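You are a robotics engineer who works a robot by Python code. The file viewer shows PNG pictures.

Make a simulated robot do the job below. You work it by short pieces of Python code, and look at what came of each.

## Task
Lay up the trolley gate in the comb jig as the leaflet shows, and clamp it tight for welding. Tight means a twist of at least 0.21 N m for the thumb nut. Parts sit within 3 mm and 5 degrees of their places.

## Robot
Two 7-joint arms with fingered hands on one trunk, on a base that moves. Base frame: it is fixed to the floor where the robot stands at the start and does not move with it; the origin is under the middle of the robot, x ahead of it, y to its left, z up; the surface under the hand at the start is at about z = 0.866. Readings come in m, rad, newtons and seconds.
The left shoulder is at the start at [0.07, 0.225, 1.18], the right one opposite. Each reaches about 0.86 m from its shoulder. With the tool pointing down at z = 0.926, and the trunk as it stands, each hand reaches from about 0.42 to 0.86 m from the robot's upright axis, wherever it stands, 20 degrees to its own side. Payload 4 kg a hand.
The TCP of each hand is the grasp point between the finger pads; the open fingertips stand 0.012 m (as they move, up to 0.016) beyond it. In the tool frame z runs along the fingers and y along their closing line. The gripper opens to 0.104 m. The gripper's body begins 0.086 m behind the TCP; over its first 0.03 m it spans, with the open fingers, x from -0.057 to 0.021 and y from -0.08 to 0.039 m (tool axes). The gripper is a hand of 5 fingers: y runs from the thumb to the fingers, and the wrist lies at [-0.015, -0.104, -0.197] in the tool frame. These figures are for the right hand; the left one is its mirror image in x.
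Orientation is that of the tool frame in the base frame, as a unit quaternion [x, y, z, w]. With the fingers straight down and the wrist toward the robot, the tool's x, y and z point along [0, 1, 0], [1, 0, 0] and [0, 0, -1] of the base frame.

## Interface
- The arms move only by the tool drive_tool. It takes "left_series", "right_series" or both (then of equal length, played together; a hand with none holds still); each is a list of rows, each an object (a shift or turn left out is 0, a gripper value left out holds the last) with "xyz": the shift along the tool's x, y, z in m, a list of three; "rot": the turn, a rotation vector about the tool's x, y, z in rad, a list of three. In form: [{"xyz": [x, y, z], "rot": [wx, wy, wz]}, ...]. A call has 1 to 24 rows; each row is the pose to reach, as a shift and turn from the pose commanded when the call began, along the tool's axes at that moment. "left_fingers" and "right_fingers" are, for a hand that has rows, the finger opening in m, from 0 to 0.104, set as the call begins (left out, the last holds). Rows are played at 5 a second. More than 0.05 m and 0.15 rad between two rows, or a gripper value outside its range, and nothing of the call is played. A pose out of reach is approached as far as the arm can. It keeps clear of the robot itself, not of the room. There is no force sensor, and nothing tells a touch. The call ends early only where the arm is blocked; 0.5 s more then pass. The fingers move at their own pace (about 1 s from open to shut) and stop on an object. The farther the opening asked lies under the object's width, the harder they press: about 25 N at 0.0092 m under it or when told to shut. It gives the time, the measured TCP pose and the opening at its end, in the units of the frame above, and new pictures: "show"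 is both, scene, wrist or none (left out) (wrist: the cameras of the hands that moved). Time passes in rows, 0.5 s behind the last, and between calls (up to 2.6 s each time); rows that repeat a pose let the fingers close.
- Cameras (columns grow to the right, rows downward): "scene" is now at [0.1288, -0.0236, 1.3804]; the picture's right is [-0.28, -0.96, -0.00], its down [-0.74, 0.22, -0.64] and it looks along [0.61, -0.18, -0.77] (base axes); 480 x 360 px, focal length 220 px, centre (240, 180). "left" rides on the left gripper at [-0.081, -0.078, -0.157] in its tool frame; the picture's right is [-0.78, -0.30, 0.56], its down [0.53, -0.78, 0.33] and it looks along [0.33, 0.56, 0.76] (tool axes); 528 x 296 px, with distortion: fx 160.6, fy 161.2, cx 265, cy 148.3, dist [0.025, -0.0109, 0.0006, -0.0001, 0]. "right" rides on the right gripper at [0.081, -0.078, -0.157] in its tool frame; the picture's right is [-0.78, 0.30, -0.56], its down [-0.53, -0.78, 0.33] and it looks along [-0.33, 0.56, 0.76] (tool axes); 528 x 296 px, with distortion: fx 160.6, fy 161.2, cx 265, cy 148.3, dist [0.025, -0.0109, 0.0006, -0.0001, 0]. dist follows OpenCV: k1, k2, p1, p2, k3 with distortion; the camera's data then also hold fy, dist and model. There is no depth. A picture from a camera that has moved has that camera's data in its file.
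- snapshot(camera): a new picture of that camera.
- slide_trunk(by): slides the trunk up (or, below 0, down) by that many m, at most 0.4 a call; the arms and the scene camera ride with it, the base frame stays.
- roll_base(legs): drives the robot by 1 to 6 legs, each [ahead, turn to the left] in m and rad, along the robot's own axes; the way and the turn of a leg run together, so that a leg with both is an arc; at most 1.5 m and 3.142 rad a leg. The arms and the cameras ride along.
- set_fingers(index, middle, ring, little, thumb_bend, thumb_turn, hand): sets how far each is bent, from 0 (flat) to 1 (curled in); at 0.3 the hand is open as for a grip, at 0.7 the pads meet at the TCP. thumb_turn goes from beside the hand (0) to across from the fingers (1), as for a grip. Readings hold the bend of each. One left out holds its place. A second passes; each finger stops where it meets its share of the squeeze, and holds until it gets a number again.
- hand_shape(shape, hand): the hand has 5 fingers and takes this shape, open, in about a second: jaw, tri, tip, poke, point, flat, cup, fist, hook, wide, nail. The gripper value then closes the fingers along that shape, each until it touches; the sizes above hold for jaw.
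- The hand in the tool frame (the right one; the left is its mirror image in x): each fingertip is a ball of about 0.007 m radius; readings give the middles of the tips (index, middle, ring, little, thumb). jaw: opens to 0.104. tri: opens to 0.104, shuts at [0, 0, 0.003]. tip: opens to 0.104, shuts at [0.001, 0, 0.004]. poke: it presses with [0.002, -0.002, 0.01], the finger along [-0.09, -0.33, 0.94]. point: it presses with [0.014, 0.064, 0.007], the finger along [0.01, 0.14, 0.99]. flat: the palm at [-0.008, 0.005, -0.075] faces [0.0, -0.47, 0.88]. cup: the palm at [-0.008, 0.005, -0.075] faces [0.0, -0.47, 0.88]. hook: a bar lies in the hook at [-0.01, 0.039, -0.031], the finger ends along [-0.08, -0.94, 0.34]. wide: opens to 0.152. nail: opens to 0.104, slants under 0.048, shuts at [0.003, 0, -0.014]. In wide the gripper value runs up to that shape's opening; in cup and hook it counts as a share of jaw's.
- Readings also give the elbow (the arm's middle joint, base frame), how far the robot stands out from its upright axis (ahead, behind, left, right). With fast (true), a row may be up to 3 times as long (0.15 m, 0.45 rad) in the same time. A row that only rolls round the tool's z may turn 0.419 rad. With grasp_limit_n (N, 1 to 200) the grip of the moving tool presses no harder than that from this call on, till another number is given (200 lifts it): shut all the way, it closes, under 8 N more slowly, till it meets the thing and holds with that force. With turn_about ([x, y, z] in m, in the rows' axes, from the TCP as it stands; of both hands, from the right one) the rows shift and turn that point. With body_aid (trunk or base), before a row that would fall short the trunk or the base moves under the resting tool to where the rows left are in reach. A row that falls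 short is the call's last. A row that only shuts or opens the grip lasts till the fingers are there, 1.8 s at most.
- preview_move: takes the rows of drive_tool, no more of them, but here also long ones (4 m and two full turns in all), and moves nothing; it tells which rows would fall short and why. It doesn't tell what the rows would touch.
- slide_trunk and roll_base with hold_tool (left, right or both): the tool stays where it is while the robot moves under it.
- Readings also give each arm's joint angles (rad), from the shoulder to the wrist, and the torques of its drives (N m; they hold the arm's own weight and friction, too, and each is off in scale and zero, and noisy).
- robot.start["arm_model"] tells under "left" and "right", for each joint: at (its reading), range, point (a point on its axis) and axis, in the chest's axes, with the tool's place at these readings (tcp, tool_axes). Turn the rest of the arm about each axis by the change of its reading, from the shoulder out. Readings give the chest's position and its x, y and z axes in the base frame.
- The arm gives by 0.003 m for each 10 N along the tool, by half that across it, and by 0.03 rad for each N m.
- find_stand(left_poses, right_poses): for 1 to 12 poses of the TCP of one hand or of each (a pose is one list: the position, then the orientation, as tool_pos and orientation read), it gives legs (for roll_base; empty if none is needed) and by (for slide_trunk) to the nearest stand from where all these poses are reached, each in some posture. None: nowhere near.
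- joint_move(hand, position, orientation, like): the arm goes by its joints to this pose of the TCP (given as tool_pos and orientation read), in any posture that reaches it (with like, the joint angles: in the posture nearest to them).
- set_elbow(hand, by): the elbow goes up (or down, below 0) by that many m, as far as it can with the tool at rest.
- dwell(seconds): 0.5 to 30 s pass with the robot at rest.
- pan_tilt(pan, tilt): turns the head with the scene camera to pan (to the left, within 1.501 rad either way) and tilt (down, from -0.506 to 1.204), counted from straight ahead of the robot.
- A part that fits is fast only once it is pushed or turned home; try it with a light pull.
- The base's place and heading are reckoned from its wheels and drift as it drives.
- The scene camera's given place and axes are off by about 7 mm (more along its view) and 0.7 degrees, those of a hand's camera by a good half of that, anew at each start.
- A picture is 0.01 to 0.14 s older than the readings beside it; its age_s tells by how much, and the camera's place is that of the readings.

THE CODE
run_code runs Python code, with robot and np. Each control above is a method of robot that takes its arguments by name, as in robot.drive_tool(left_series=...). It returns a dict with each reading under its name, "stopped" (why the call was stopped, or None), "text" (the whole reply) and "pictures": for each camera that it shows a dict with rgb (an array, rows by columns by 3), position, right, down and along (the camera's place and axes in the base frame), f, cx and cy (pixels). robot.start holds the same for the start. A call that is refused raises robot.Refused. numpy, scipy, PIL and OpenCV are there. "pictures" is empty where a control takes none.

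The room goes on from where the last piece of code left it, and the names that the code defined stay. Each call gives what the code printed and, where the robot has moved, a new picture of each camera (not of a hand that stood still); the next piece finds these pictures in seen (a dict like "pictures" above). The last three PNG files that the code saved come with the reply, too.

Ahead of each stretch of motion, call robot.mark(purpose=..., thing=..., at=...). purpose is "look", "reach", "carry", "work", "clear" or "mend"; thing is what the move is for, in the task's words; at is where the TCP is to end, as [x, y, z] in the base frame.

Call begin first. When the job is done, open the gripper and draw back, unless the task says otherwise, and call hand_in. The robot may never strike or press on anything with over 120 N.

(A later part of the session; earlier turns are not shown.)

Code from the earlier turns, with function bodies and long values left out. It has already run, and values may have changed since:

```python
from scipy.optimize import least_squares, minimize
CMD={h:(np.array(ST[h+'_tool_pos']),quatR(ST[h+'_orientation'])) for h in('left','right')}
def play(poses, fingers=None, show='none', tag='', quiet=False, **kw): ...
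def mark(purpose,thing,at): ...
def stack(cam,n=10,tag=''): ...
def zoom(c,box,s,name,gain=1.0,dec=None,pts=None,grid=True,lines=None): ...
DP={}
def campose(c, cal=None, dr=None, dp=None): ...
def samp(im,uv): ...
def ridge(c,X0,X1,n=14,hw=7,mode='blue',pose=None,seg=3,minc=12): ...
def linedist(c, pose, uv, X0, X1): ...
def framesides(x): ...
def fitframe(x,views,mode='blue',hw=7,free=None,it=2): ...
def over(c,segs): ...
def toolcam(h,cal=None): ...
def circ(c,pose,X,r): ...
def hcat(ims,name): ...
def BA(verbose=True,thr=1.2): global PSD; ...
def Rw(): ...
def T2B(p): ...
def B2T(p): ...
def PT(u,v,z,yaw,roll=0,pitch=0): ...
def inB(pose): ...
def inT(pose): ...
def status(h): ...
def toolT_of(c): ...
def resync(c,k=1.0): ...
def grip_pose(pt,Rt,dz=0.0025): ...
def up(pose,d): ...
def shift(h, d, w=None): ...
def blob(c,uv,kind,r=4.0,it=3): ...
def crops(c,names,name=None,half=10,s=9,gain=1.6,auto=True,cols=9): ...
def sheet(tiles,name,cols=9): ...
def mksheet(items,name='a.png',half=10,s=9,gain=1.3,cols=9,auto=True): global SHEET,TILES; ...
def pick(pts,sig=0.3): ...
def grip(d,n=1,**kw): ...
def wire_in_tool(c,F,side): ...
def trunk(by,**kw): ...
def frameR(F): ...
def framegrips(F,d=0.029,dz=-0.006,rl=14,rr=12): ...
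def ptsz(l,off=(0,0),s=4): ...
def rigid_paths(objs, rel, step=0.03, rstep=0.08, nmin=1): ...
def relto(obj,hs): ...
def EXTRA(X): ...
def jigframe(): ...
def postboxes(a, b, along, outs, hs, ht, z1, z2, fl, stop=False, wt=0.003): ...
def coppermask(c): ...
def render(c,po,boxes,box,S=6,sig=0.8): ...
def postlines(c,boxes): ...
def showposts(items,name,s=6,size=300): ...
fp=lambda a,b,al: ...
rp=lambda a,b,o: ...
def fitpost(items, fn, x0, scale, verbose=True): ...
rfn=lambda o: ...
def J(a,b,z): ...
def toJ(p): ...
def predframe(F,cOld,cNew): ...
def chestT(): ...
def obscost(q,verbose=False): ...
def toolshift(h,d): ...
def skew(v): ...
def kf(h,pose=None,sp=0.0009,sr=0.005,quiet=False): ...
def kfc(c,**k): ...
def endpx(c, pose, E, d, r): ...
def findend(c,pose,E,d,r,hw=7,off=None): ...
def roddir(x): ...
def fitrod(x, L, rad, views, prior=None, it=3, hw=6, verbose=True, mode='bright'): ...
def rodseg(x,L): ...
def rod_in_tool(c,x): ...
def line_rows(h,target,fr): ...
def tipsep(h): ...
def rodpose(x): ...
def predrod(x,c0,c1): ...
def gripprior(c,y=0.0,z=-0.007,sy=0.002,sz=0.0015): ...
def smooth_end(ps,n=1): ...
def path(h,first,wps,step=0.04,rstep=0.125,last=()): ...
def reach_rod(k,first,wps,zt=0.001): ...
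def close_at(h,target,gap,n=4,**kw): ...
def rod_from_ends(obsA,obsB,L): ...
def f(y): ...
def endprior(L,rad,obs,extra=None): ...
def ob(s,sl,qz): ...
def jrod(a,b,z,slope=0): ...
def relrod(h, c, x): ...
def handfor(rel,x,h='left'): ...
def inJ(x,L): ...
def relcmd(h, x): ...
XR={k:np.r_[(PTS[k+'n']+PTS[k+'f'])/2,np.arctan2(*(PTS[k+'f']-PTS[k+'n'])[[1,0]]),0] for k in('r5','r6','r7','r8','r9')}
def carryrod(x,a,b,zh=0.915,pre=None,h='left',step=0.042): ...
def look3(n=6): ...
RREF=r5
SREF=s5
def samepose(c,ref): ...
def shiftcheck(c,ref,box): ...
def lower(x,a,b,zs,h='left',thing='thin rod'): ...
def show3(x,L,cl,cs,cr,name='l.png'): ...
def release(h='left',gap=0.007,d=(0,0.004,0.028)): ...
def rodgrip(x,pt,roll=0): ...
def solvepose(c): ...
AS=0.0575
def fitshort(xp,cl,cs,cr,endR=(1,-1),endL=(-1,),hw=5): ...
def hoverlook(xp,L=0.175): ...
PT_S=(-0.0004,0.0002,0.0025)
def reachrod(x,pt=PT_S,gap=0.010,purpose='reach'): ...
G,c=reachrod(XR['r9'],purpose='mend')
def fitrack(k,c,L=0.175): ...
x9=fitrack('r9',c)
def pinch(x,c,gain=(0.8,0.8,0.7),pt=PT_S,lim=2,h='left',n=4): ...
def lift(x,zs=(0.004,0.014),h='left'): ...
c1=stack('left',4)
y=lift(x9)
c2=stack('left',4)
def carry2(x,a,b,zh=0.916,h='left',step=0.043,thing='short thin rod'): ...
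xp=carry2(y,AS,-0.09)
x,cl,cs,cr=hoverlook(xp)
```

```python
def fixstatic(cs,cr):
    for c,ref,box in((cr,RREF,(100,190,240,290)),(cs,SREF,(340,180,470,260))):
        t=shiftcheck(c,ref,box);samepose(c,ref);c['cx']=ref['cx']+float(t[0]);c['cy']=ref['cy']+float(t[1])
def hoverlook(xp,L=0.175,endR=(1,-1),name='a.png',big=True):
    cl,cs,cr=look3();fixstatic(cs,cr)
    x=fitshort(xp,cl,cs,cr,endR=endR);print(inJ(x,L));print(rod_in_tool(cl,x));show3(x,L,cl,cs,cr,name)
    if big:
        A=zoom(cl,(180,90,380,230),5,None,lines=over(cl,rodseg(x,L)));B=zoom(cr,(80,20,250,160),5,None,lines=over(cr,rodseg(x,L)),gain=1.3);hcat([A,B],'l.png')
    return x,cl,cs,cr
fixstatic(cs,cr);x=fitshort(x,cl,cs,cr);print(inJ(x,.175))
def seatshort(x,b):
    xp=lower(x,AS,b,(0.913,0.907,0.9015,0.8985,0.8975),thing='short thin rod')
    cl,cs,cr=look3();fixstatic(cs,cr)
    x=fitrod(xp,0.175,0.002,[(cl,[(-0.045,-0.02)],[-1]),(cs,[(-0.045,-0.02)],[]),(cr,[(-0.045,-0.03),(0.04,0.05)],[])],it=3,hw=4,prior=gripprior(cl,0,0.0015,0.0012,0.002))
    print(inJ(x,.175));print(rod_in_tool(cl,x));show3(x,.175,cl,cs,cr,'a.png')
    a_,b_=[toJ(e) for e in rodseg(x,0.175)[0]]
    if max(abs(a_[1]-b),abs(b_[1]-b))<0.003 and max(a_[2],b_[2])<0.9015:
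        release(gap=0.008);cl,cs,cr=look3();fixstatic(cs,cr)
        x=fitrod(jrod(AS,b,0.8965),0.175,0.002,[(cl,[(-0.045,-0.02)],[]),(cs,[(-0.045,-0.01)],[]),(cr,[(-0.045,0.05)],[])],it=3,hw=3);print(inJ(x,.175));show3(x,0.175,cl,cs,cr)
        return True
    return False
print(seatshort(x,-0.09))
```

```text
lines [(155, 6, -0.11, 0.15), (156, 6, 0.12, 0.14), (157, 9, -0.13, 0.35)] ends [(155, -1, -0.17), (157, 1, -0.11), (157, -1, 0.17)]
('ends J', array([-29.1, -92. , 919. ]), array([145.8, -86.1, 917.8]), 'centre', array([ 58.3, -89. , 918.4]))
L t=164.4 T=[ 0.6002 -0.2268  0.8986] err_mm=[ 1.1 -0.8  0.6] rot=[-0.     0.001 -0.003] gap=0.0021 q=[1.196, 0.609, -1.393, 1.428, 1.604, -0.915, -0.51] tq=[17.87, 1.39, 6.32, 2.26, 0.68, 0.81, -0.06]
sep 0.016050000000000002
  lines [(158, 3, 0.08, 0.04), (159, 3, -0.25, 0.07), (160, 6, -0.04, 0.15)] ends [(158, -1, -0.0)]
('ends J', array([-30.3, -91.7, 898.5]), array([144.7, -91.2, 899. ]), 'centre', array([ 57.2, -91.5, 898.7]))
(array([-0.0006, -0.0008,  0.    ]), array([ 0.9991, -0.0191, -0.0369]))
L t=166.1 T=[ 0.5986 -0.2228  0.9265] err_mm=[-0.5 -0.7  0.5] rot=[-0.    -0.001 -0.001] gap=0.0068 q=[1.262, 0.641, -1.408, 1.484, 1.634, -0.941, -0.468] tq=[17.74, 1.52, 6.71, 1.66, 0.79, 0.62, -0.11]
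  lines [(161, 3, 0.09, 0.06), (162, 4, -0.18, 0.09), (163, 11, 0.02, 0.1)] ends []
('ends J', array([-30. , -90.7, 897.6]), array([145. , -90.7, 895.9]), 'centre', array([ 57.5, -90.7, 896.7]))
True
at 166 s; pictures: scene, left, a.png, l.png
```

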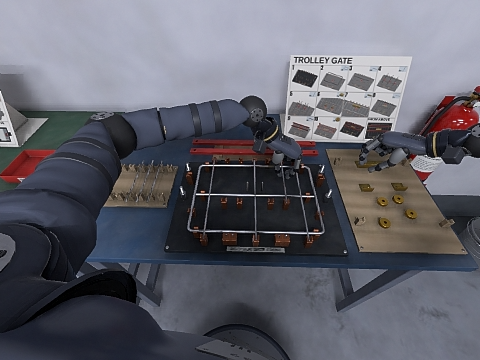

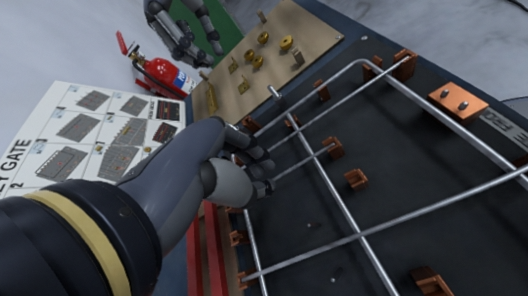

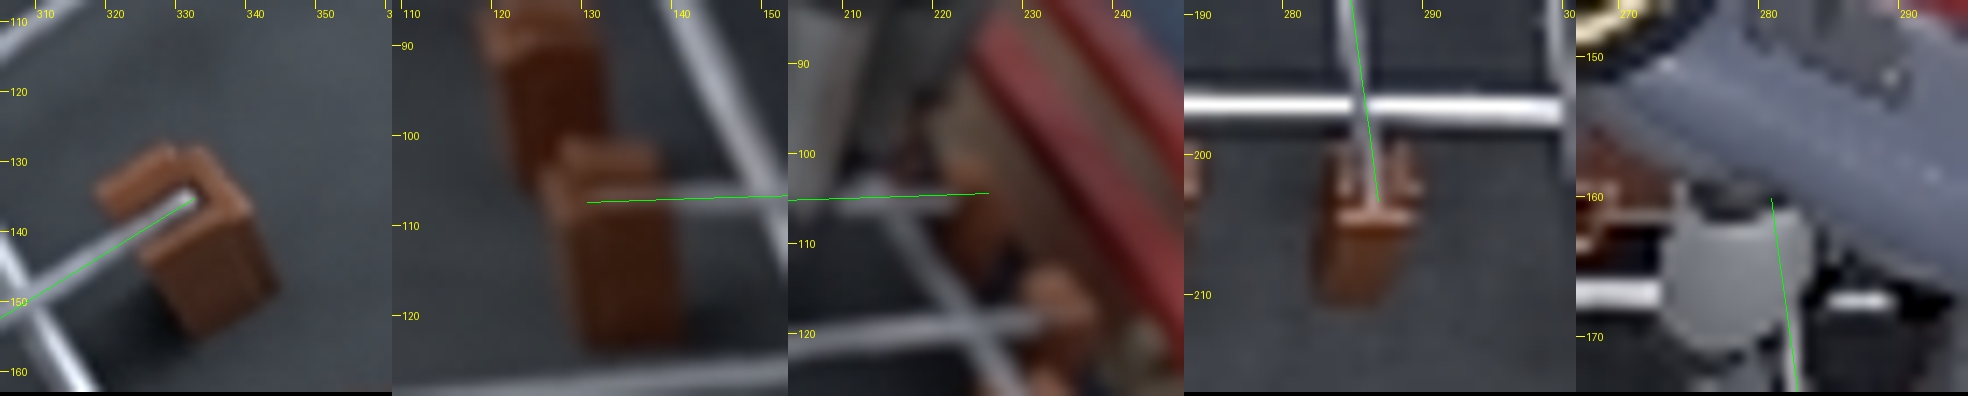

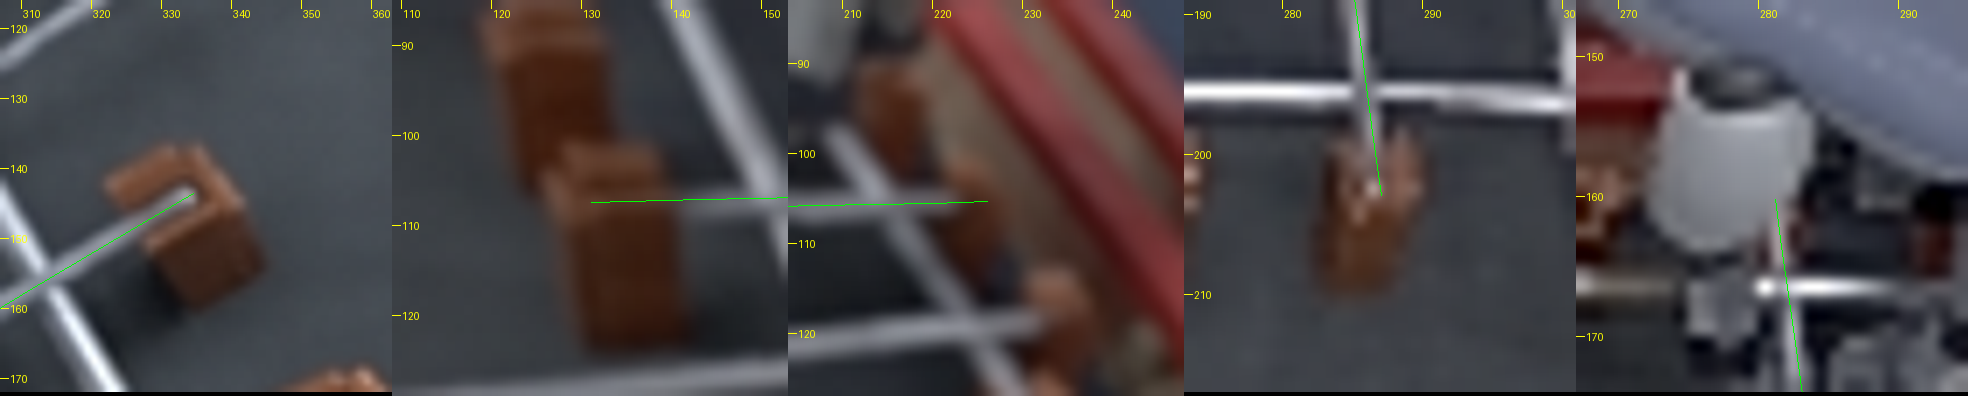

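```python
def linepose(c,items,it=2,verbose=True):
    # items: (x,L,rad,segs,ends) rods of known place; solves the picture's pose offset
    for k in range(it):
        po=campose(c);D=[];E=[]
        for x,L,rad,segs,ends in items:
            d=roddir(x);pts=[]
            for s0,s1 in segs: pts+=ridge(c,x[:3]+s0*d,x[:3]+s1*d,n=max(3,int(abs(s1-s0)/0.008)),hw=6,mode='blue',pose=po,seg=2,minc=8)
            if len(pts)>=2: D.append((x,np.array([p[0] for p in pts])))
            for e in ends:
                o=findend(c,po,x[:3]+e*L/2*d,e*d,rad)
                if o: E.append((x,L,rad,e,o[0],o[1]))
        def f(e_):
            po=campose(c,dp={c['id']:e_})
            r=[linedist(c,po,uv,x[:3]-0.05*roddir(x),x[:3]+0.05*roddir(x))/(0.4*np.sqrt(len(uv)/2)) for x,uv in D]
            r+=[np.array([(endpx(c,po,x[:3]+e*L/2*roddir(x),e*roddir(x),rad)[0]-q)@t/0.5]) for x,L,rad,e,q,t in E]
            return np.concatenate(r+[e_[:3]/0.0009,e_[3:]/0.003])
        s=least_squares(f,np.zeros(6),loss='soft_l1',x_scale=0.001);DP[c['id']]=s.x
    if verbose: print('dp',np.round(s.x*1000,1),'n',[len(uv) for _,uv in D],len(E),'rms',np.round(np.sqrt(np.mean(s.fun**2)),2))
def rackitems(k,others):
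    return [(XR[k],0.175,0.002,[(-0.055,-0.02)],[-1])]+[(XR[o],0.175,0.002,[(-0.055,0.055)],[-1,1]) for o in others]
G,c=reachrod(XR['r8'])
linepose(c,rackitems('r8',['r7','r6']));print(rod_in_tool(c,XR['r8']),toolT_of(c)[0],inT(CMD['left'])[0])
zoom(c,(200,110,400,270),7,'l.png',lines=over(c,sum([rodseg(XR[k],0.175) for k in('r8','r7','r6')],[])))
```

```text
L t=169.2 T=[0.6049 0.1843 0.8833] err_mm=[ 0.3  0.7 -1.9] rot=[-0.002 -0.002  0.004] gap=0.0085 q=[0.894, 1.456, -1.262, 1.466, 2.236, -1.066, -1.463] tq=[8.81, 10.06, 5.71, 0.67, 1.07, 0.13, -0.07]
14
(array([-0.0011,  0.0008,  0.0004]), array([ 0.9992,  0.014 , -0.0371]))
dp [-0.1 -0.3  1.3 -1.  -0.9 -0.2] n [4, 13, 13] 5 rms 0.28
(array([-0.001 ,  0.0003,  0.0019]), array([ 0.9992,  0.0138, -0.0362])) [0.6053 0.1837 0.8846] [0.6047 0.1836 0.8852]
at 169 s; pictures: scene, left, l.png
```

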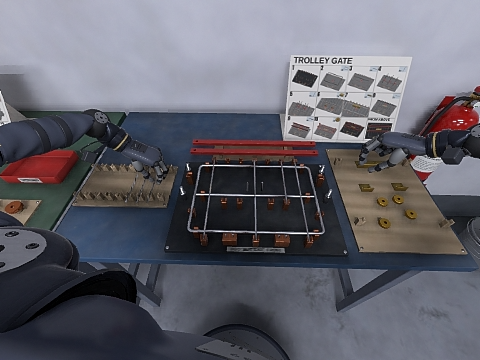

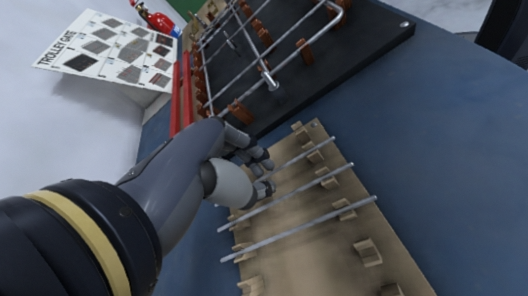

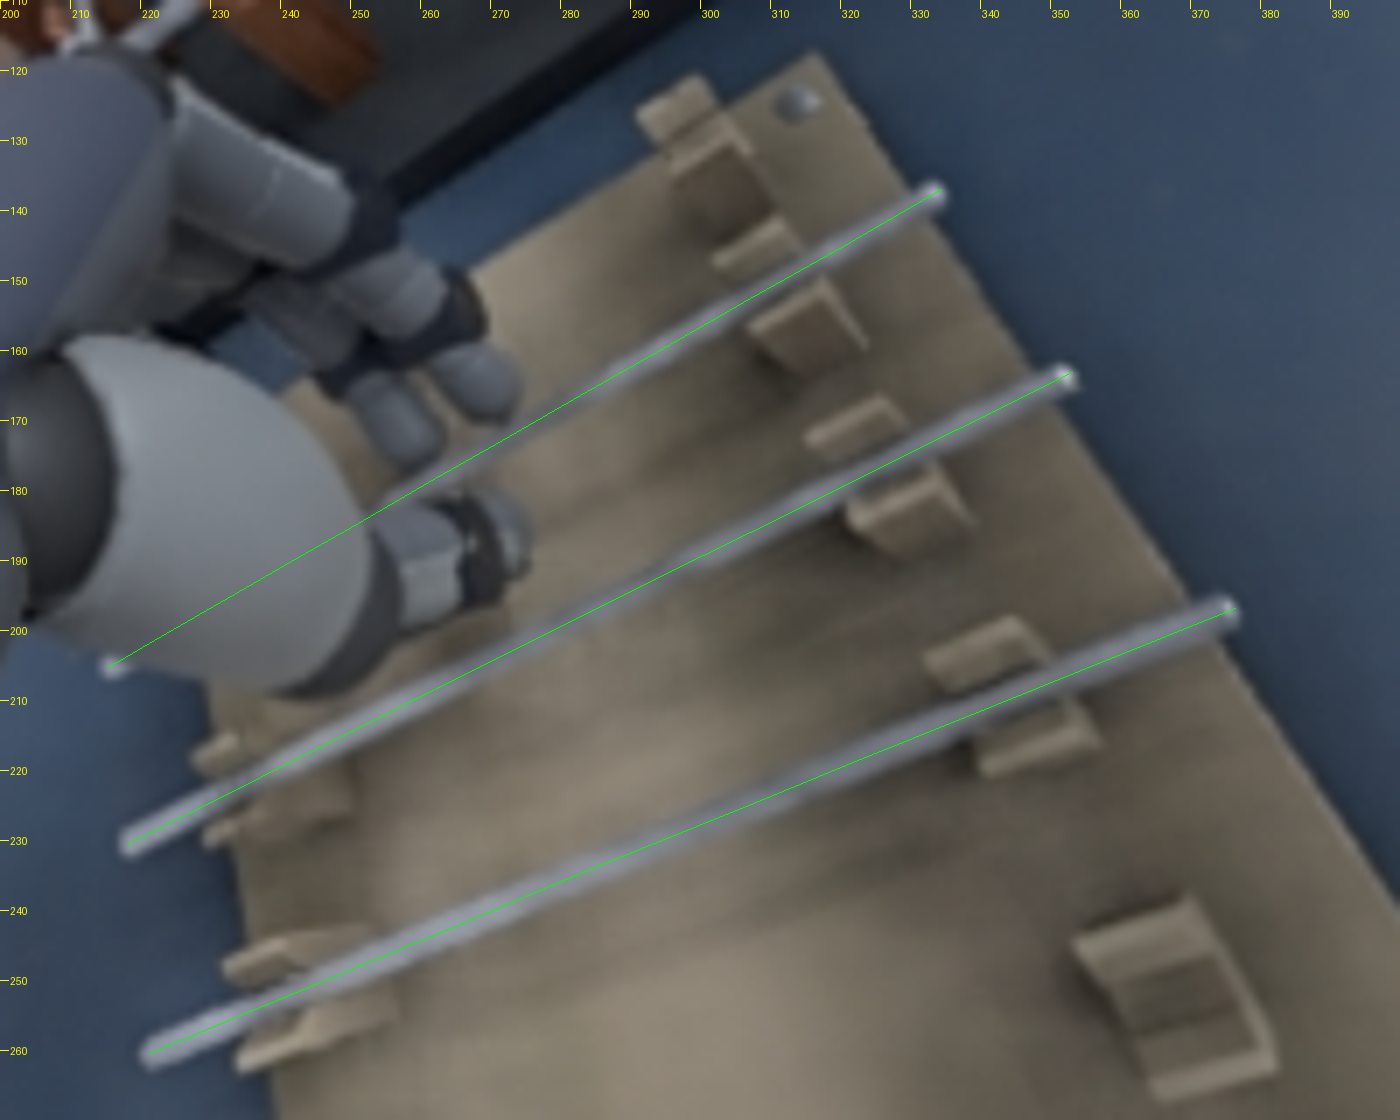

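```python
PT_S=(-0.0004,-0.0003,0.0024)
def pinchlift(x,c,gain=(0.8,0.8,0.7),pt=None,lim=2,h='left',n=7,zs=(0.004,0.014),thing='short thin rod'):
    pt=pt or PT_S
    pc,d=rod_in_tool(c,x);e=(pc-np.array(pt))*np.array(gain)
    p,R=CMD[h];p=p+R@e;print('corr',np.round(e*1000,1))
    mark('carry',thing,p+[0,0,zs[-1]])
    play({h:[(p,R)]*n+[(p+[0,0,z],R) for z in zs]},{h:0.0},tag='pinch',grasp_limit_n=lim);print('sep',tipsep(h))
    y=x.copy();y[2]+=zs[-1];c2=stack(h,4)
    z=fitrod(y,0.175,0.002,[(c2,[(-0.08,-0.02)],[-1])],it=2,hw=5,prior=gripprior(c2,-0.0005,0.0015,0.001,0.004));print(z,rod_in_tool(c2,z))
    zoom(c2,(200,110,380,230),5,'p.png',lines=over(c2,rodseg(y,0.175)))
    return y,z,c2
y,z,c2=pinchlift(XR['r8'],c)
if 0.014<tipsep('left')<0.0175 and abs(rod_in_tool(c2,z)[0][2]-0.002)<0.004:
    xp=carry2(y,AS,-0.045)
    x,cl,cs,cr=hoverlook(xp)
```

```text
corr [-0.5  0.5 -0.3]
L t=171.7 T=[0.6043 0.1842 0.8995] err_mm=[ 0.1  1.  -0. ] rot=[ 0.    -0.004  0.002] gap=0.0013 q=[0.911, 1.477, -1.244, 1.489, 2.227, -1.091, -1.433] tq=[9.12, 9.51, 5.96, 0.48, 1.06, -0.03, -0.07]
sep 0.0146
  lines [(165, 5, 0.02, 0.15)] ends [(165, -1, -0.0)]
[ 0.6038  0.1841  0.9013  0.0238 -0.0144] (array([-0.0009, -0.0001, -0.0017]), array([ 0.9996, -0.0154, -0.0225]))
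L t=174.9 T=[ 0.6004 -0.1788  0.9199] err_mm=[0.1 1.4 1.1] rot=[ 0.    -0.004  0.001] gap=0.0024 q=[1.201, 0.754, -1.367, 1.555, 1.627, -0.939, -0.492] tq=[16.58, 2.98, 6.49, 2.3, 0.7, 0.73, -0.08]
13 sep 0.0151
  lines [(166, 6, -0.07, 0.11), (167, 6, 0.29, 0.1), (168, 9, 0.08, 0.53)] ends [(166, -1, 0.23), (168, 1, 0.03), (168, -1, -0.32)]
('ends J', array([-29.8, -45.1, 918. ]), array([145.1, -43.3, 922.4]), 'centre', array([ 57.7, -44.2, 920.2]))
(array([-0.0006,  0.0003, -0.0009]), array([ 0.9981,  0.0022, -0.0611]))
at 175 s; pictures: scene, left, p.png, a.png, l.png
```

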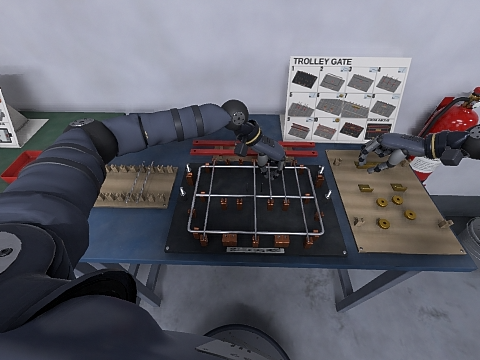

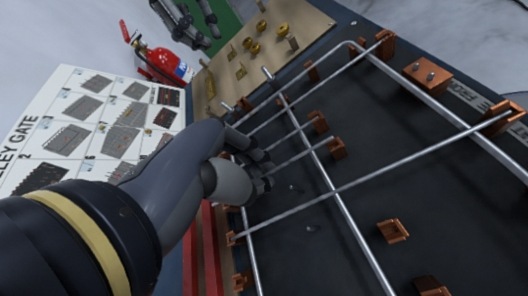

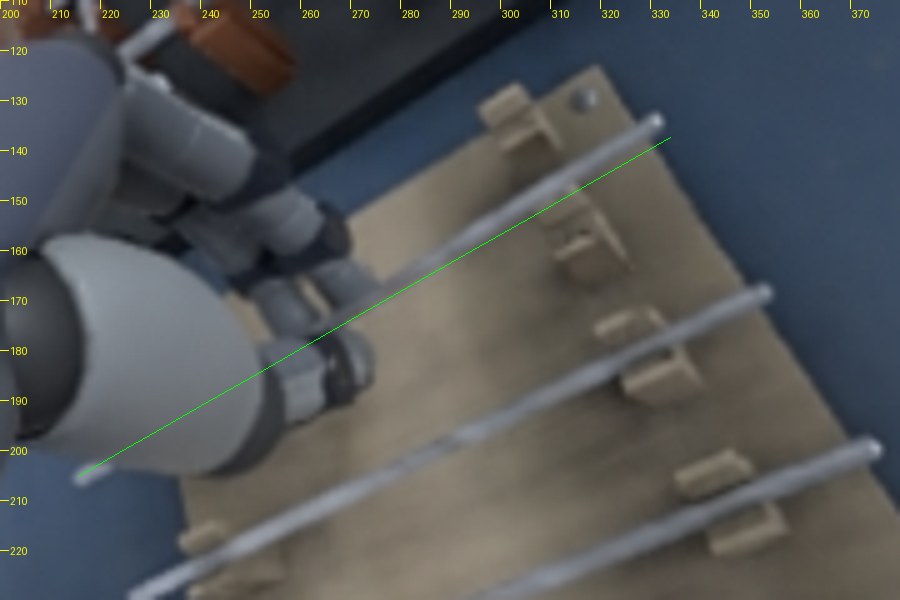

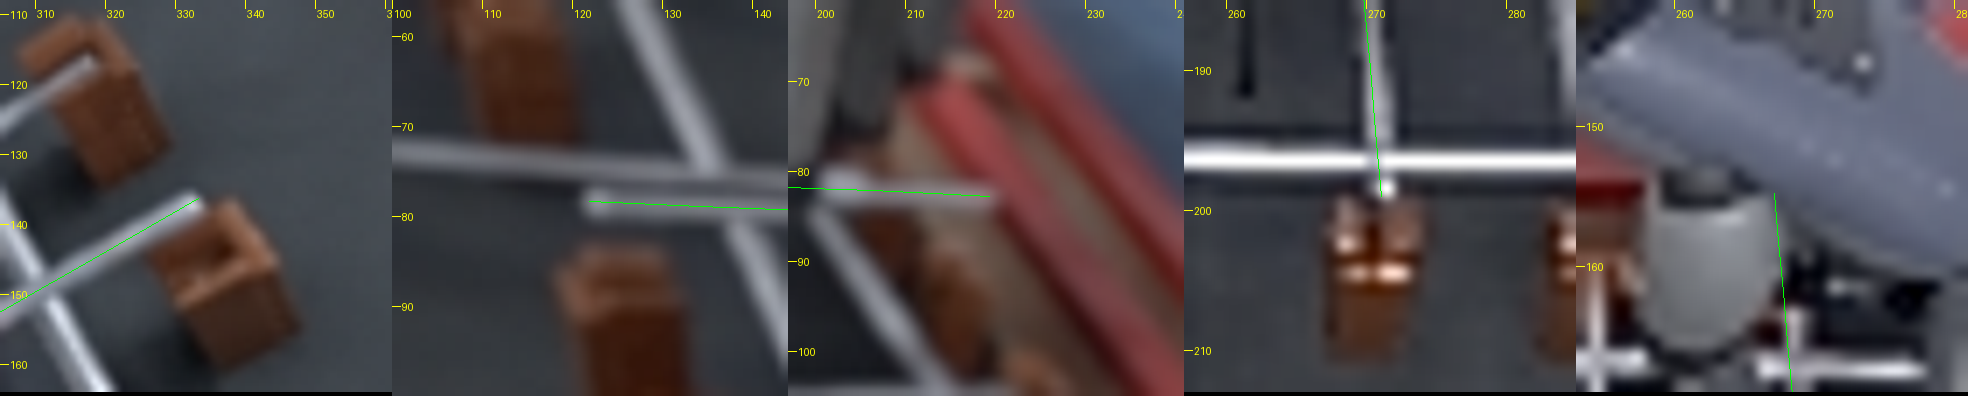

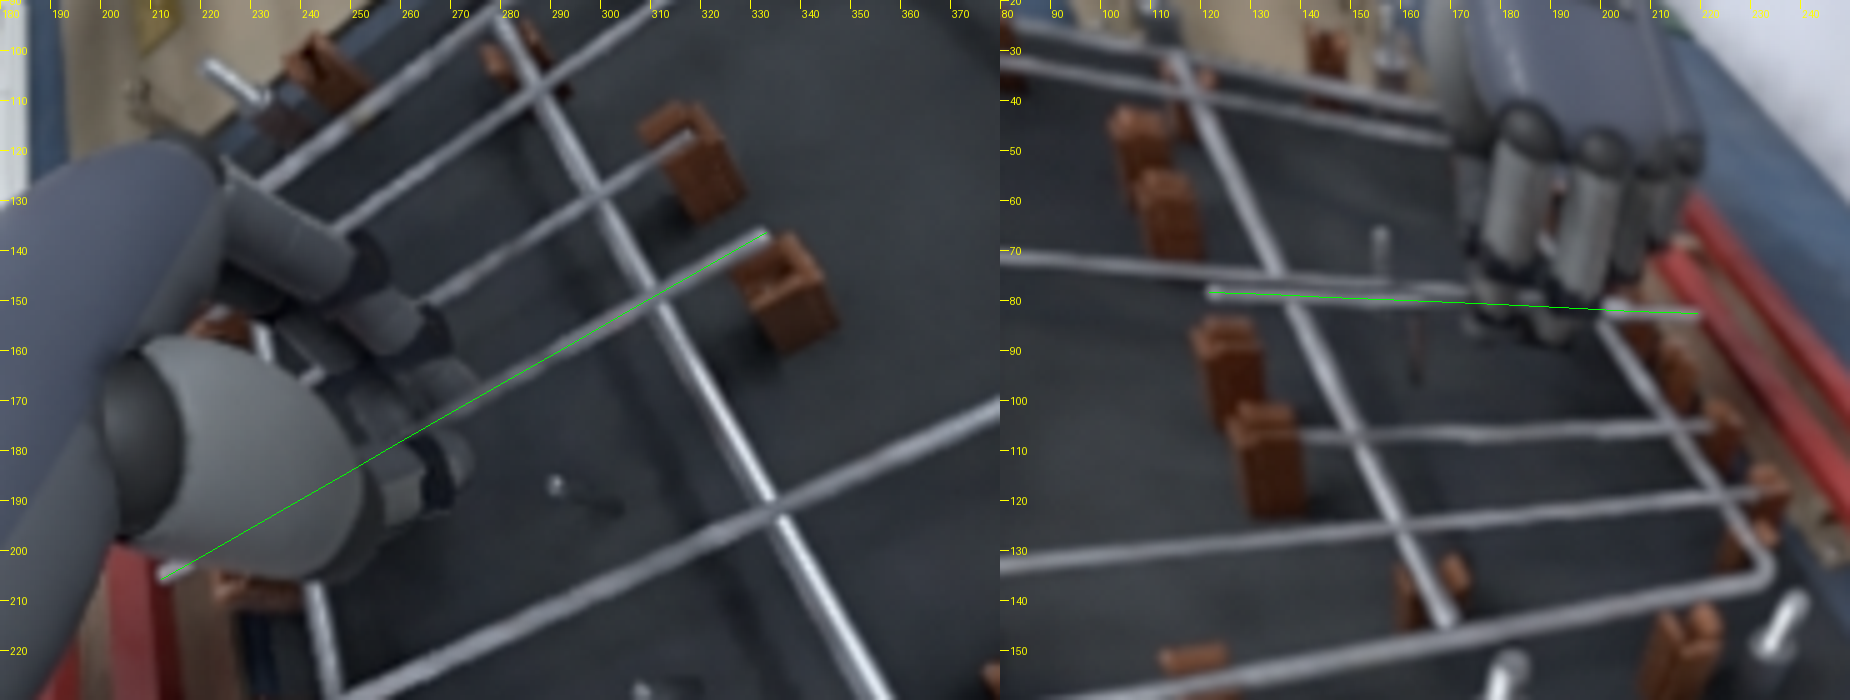

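```python
print(seatshort(x,-0.045))
```

```text
L t=176.4 T=[ 0.6014 -0.1805  0.8954] err_mm=[ 1.3  0.4 -0.7] rot=[-0.001 -0.003  0.003] gap=0.0 q=[1.178, 0.731, -1.393, 1.499, 1.667, -0.913, -0.552] tq=[17.04, 2.73, 6.38, 1.98, 0.84, 0.64, -0.12]
sep 0.0116
  lines [(169, 3, 0.01, 0.06), (170, 3, 0.1, 0.45), (171, 6, -0.05, 0.06)] ends [(169, -1, 0.0)]
('ends J', array([-28.7, -47.1, 901.6]), array([146.3, -44.9, 901. ]), 'centre', array([ 58.8, -46. , 901.3]))
(array([-0.0003,  0.0007, -0.0057]), array([ 0.9982, -0.009 , -0.0588]))
False
at 176 s; pictures: scene, left, a.png
```

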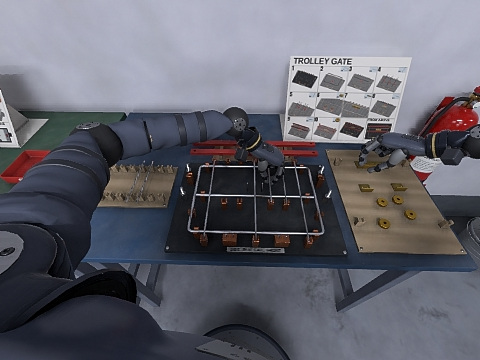

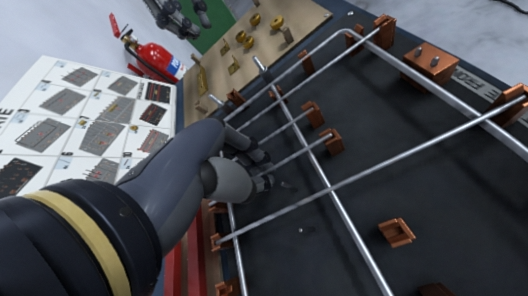

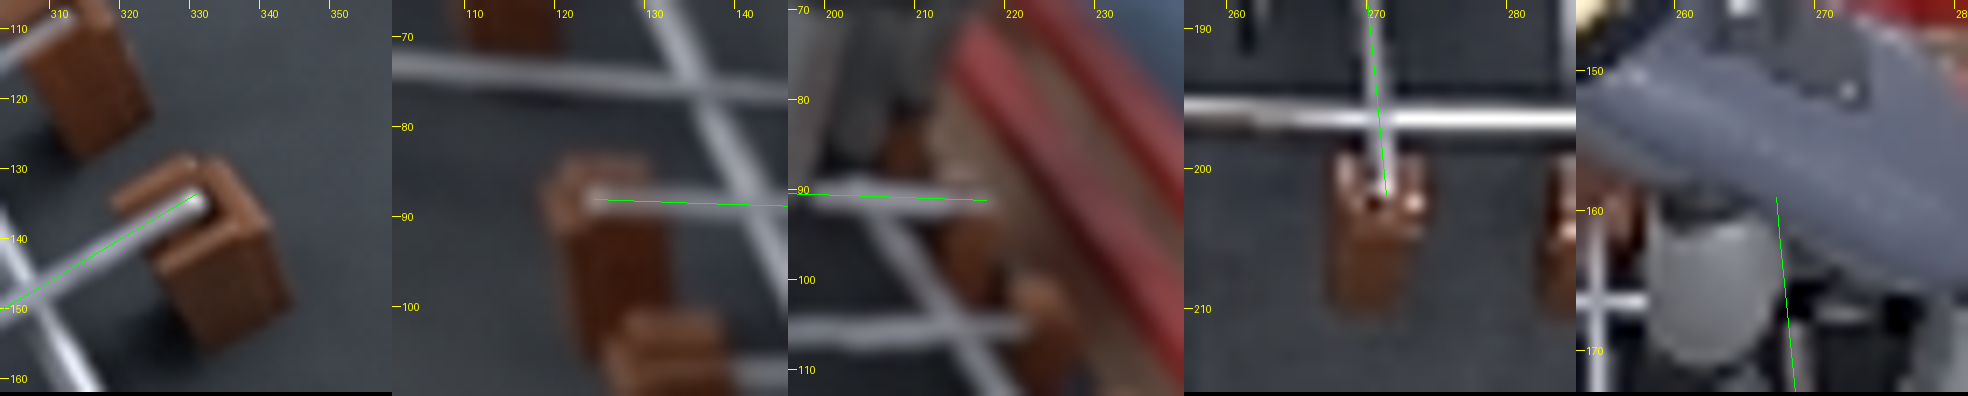

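```python
q=inT(CMD['left']);q=(q[0]+[-0.0008,0.0008,0],q[1]);mark('carry','short thin rod',T2B(q[0]-[0,0,0.0045]))
play({'left':[inB(up(q,-0.003)),inB(up(q,-0.0045))]},tag='adj')
def release(h='left',gap=0.008,d=(0,0.004,0.028),zs=(0,0.002,0.012),thing='short thin rod'):
    q=inT(CMD[h]);mark('clear',thing,T2B(q[0]+d))
    play({h:[inB(up(q,z)) for z in zs]+[inB((q[0]+d,q[1]))]},{h:gap},tag='release')
release(gap=0.010,d=(0,0.002,0.036),zs=(0,0.001,0.008,0.02))
cl,cs,cr=look3();fixstatic(cs,cr)
x=fitrod(jrod(AS,-0.045,0.8965),0.175,0.002,[(cl,[(-0.045,-0.02)],[]),(cs,[(-0.045,-0.01)],[]),(cr,[(-0.045,0.05)],[])],it=3,hw=3);print(inJ(x,.175));show3(x,0.175,cl,cs,cr)
```

```text
L t=177.2 T=[ 0.6004 -0.1793  0.8923] err_mm=[1.1 0.9 0.7] rot=[-0.001 -0.001  0.005] gap=0.0 q=[1.171, 0.731, -1.393, 1.497, 1.665, -0.908, -0.555] tq=[16.67, 2.24, 6.42, 2.07, 0.76, 0.73, -0.09]
L t=179.1 T=[ 0.6002 -0.1789  0.9277] err_mm=[ 0.9 -0.7  0.1] rot=[ 0.001 -0.005  0.005] gap=0.0097 q=[1.22, 0.754, -1.367, 1.545, 1.674, -0.967, -0.508] tq=[17.39, 2.76, 6.64, 1.93, 0.82, 0.57, -0.1]
  lines [(172, 3, -0.0, 0.03), (173, 4, -0.03, 0.03), (174, 11, 0.01, 0.04)] ends []
('ends J', array([-30. , -46.1, 897.2]), array([145. , -46.3, 896.4]), 'centre', array([ 57.5, -46.2, 896.8]))
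at 179 s; pictures: scene, left, l.png
```

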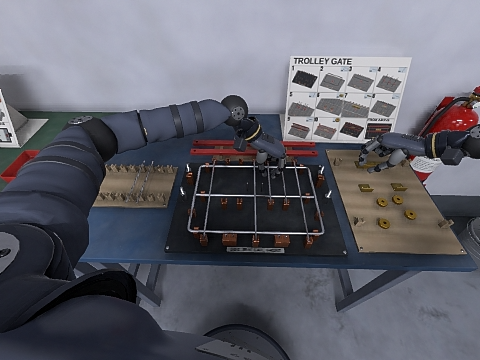

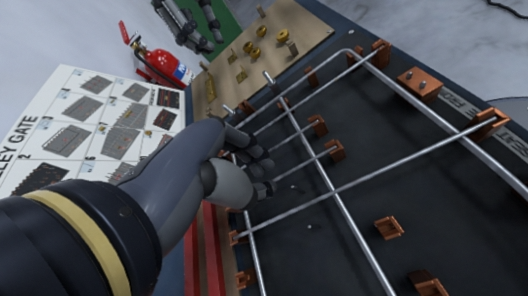

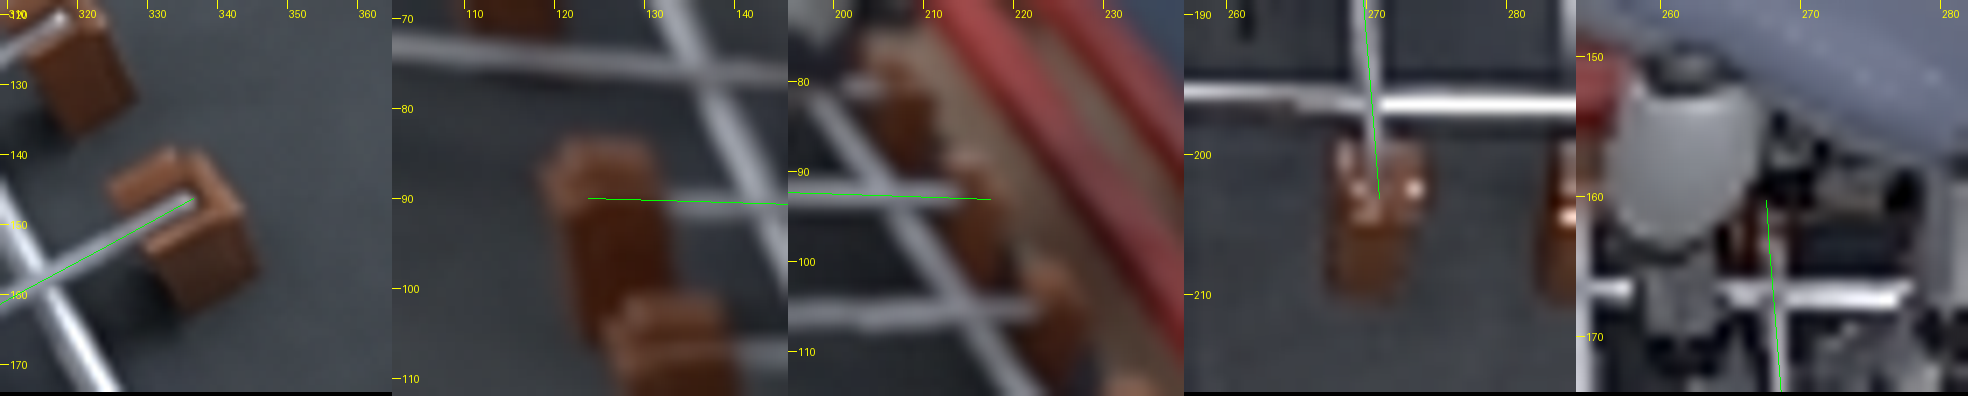

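```python
PT_S=(-0.0004,-0.0003,0.0031)
G,c=reachrod(XR['r7'],pt=(-0.0010,0.0,0.0036))
linepose(c,rackitems('r7',['r6']));print(rod_in_tool(c,XR['r7']),toolT_of(c)[0],inT(CMD['left'])[0])
zoom(c,(200,110,400,270),5,'q.png',lines=over(c,sum([rodseg(XR[k],0.175) for k in('r7','r6')],[])))
pc=rod_in_tool(c,XR['r7'])[0]
if np.abs(pc-PT_S).max()<0.003:
    y,z,c2=pinchlift(XR['r7'],c)
    if 0.014<tipsep('left')<0.0175 and abs(rod_in_tool(c2,z)[0][2]-0.002)<0.0045:
        xp=carry2(y,AS,0.045)
        x,cl,cs,cr=hoverlook(xp)
```

```text
L t=182.2 T=[0.6069 0.217  0.8841] err_mm=[ 1.6  1.3 -2.2] rot=[-0.     0.    -0.003] gap=0.0097 q=[0.855, 1.473, -1.241, 1.384, 2.285, -1.122, -1.562] tq=[8.29, 10.34, 5.5, 0.38, 1.03, 0.06, -0.08]
14
(array([-0.0023,  0.0017,  0.0015]), array([ 0.9992,  0.0084, -0.0399]))
dp [-0.5 -0.2  0.7 -0.6 -0.2 -0.7] n [4, 13] 3 rms 0.28
(array([-0.0018,  0.0014,  0.0023]), array([ 0.9992,  0.0078, -0.0397])) [0.606 0.217 0.885] [0.6052 0.2157 0.8863]
corr [-1.1  1.3 -0.5]
L t=184.4 T=[0.6029 0.2139 0.9013] err_mm=[-1.2 -0.4  0.5] rot=[-0.     0.    -0.001] gap=0.0 q=[0.869, 1.497, -1.223, 1.424, 2.272, -1.136, -1.524] tq=[8.88, 10.37, 5.87, -0.09, 1.15, -0.08, -0.1]
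sep 0.0141
  lines [(176, 2, 0.01, 0.04)] ends [(176, -1, 0.0)]
[ 0.6081  0.2144  0.9001  0.0444 -0.0249] (array([ 0.0046, -0.0005,  0.0005]), array([ 0.9991, -0.0403, -0.0151]))
L t=187.1 T=[ 0.6004 -0.0912  0.92  ] err_mm=[-0.4  0.1 -0.1] rot=[ 0.001  0.002 -0.001] gap=0.0 q=[1.159, 0.981, -1.344, 1.663, 1.742, -0.948, -0.644] tq=[14.64, 3.94, 6.43, 2.1, 0.78, 0.7, -0.08]
11 sep 0.0148
  lines [(177, 6, -0.13, 0.12), (178, 6, 0.28, 0.11), (179, 9, -0.06, 0.16)] ends [(179, 1, -0.1), (179, -1, -0.05)]
('ends J', array([-30.9,  35.2, 916.2]), array([143.3,  51.4, 916.9]), 'centre', array([ 56.2,  43.3, 916.6]))
(array([-0.0012, -0.    ,  0.003 ]), array([ 0.9955, -0.0833, -0.0457]))
at 187 s; pictures: scene, left, p.png, a.png, l.png
```

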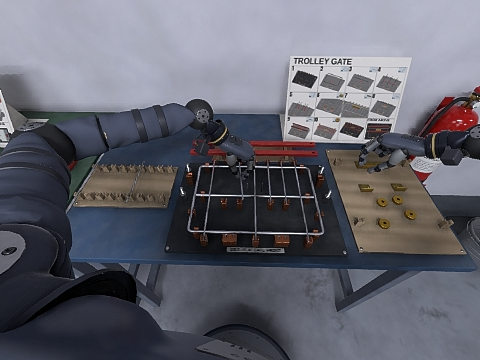

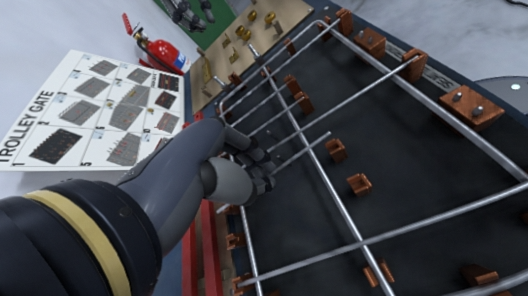

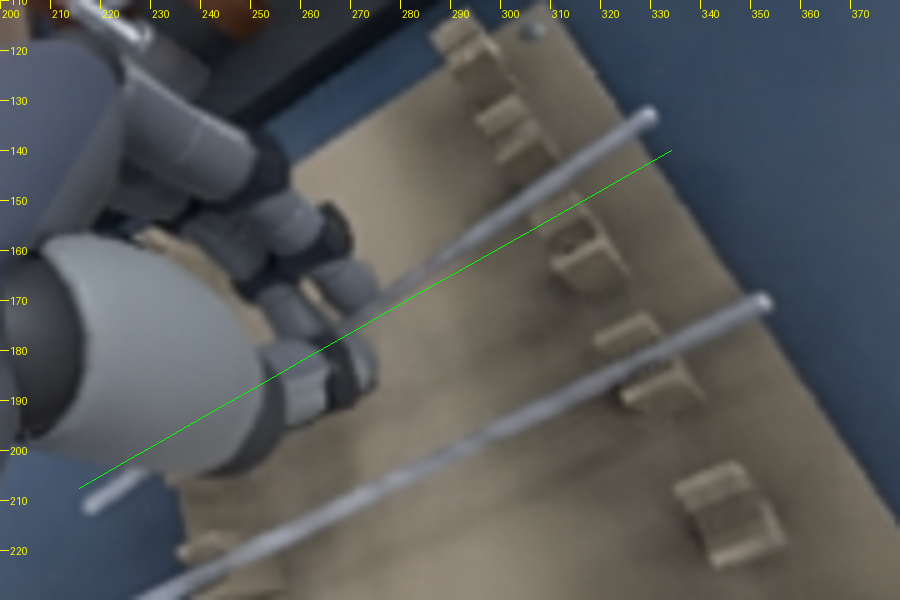

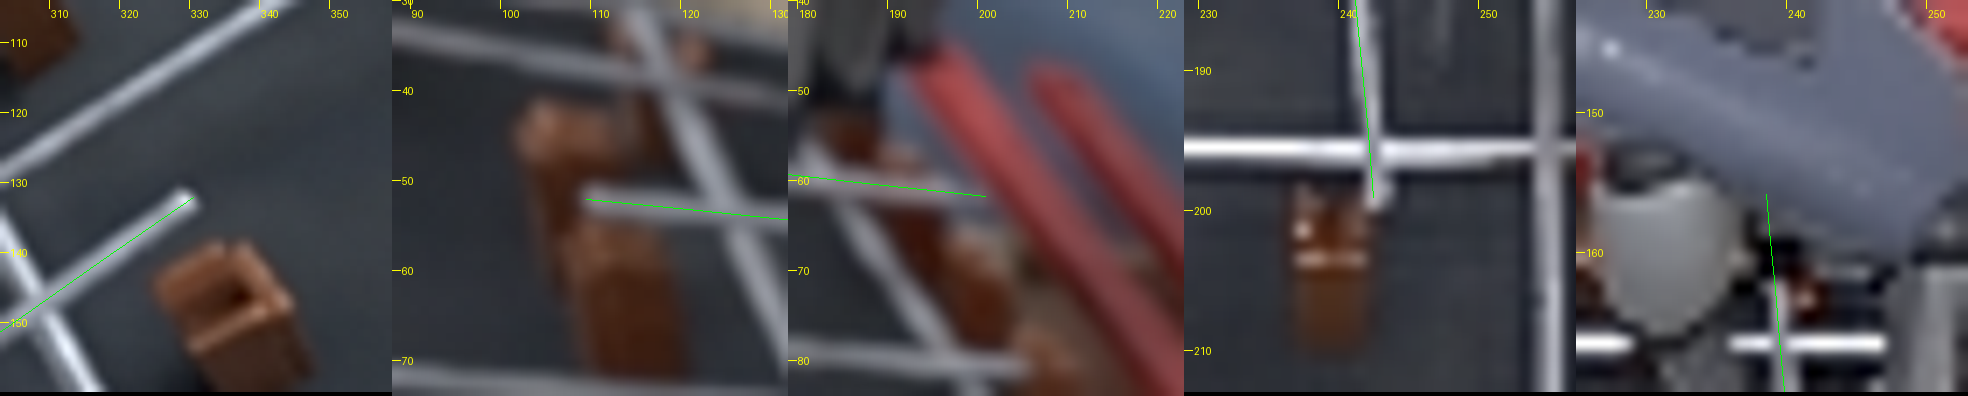

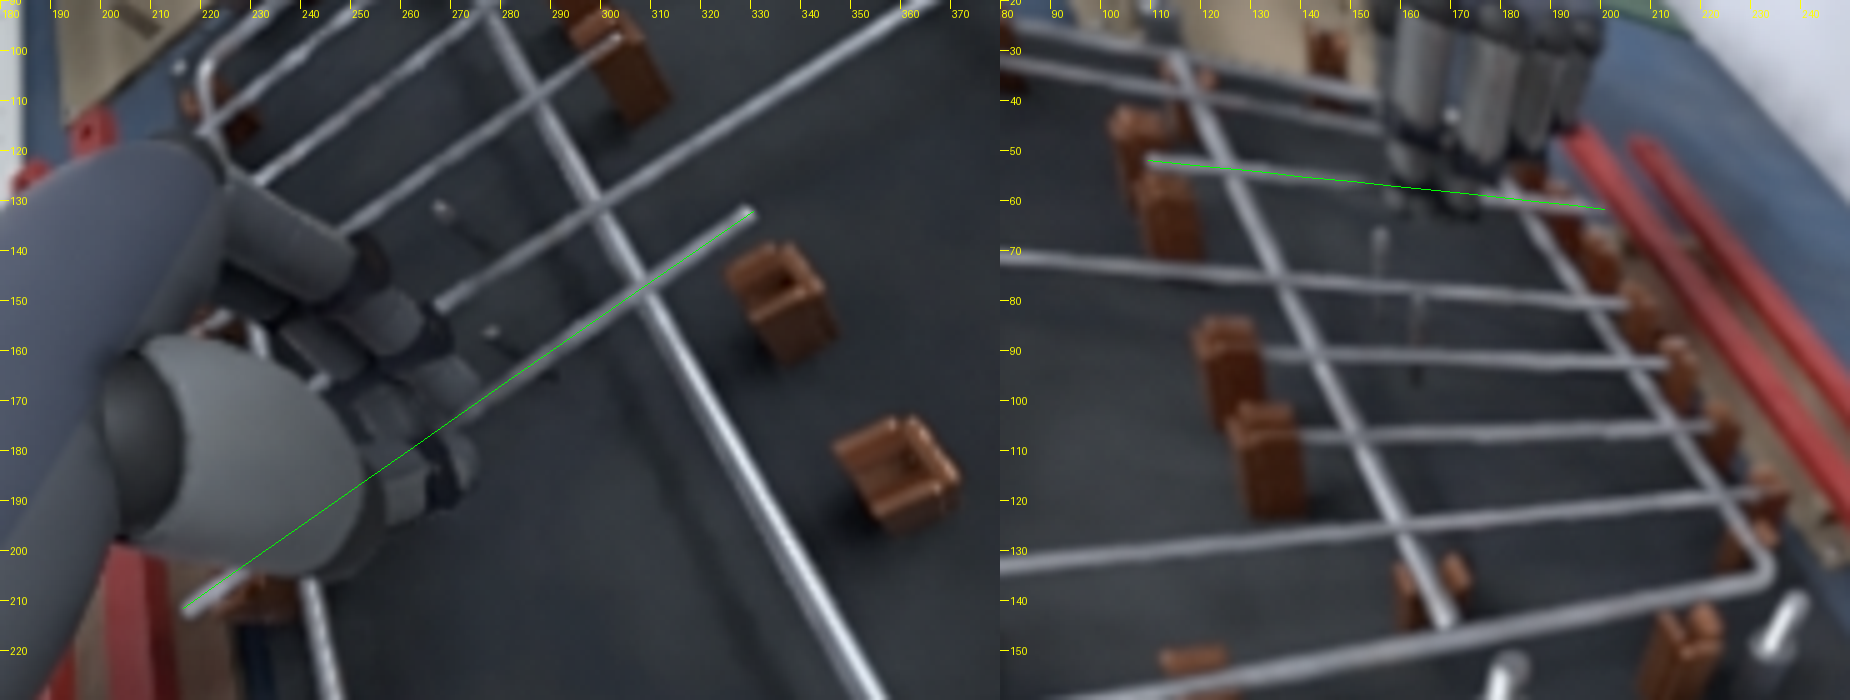

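```python
def seatshort(x,b,zs=(0.914,0.910,0.905,0.9005,0.898,0.8975)):
    xp=lower(x,AS,b,zs,thing='short thin rod')
    cl,cs,cr=look3();fixstatic(cs,cr)
    x=fitrod(xp,0.175,0.002,[(cl,[(-0.045,-0.02)],[-1]),(cs,[(-0.045,-0.02)],[]),(cr,[(-0.045,-0.03),(0.04,0.05)],[])],it=3,hw=4,prior=gripprior(cl,0,0.0015,0.0012,0.002))
    print(inJ(x,.175));print(rod_in_tool(cl,x));show3(x,.175,cl,cs,cr,'a.png')
    a_,b_=[toJ(e) for e in rodseg(x,0.175)[0]]
    if max(abs(a_[1]-b),abs(b_[1]-b))<0.003 and max(a_[2],b_[2])<0.9015:
        release(gap=0.009,d=(0,0.003,0.03));cl,cs,cr=look3();fixstatic(cs,cr)
        x=fitrod(jrod(AS,b,0.8965),0.175,0.002,[(cl,[(-0.045,-0.02)],[]),(cs,[(-0.045,-0.01)],[]),(cr,[(-0.045,0.05)],[])],it=3,hw=3);print(inJ(x,.175));show3(x,0.175,cl,cs,cr)
        return True
    return False
print(seatshort(x,0.045))
```

```text
L t=188.5 T=[ 0.6031 -0.0894  0.9014] err_mm=[1.  0.3 0.3] rot=[-0.    -0.004  0.002] gap=0.0 q=[1.124, 0.948, -1.332, 1.592, 1.791, -0.977, -0.798] tq=[14.36, 4.04, 5.87, 1.43, 0.62, 0.4, -0.08]
sep 0.0148
  lines [(180, 3, -0.1, 0.02), (181, 3, 0.35, 0.12), (182, 6, -0.12, 0.17)] ends [(180, -1, 0.0)]
('ends J', array([-28.4,  45.3, 895.8]), array([146.6,  45.6, 900.3]), 'centre', array([ 59.1,  45.4, 898.1]))
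(array([-0.0009, -0.0001,  0.0029]), array([ 0.9946, -0.0809, -0.065 ]))
L t=190.4 T=[ 0.6043 -0.0873  0.9297] err_mm=[ 2.2 -0.6 -1.4] rot=[-0.    -0.004  0.002] gap=0.007 q=[1.164, 0.967, -1.307, 1.62, 1.803, -1.03, -0.764] tq=[14.98, 3.4, 6.56, 1.53, 0.95, 0.46, -0.1]
  lines [(183, 3, -0.1, 0.04), (184, 4, 0.27, 0.02), (185, 11, -0.12, 0.16)] ends []
('ends J', array([-30. ,  44.9, 895.3]), array([145. ,  44.6, 897. ]), 'centre', array([ 57.5,  44.7, 896.2]))
True
at 190 s; pictures: scene, left, a.png, l.png
```

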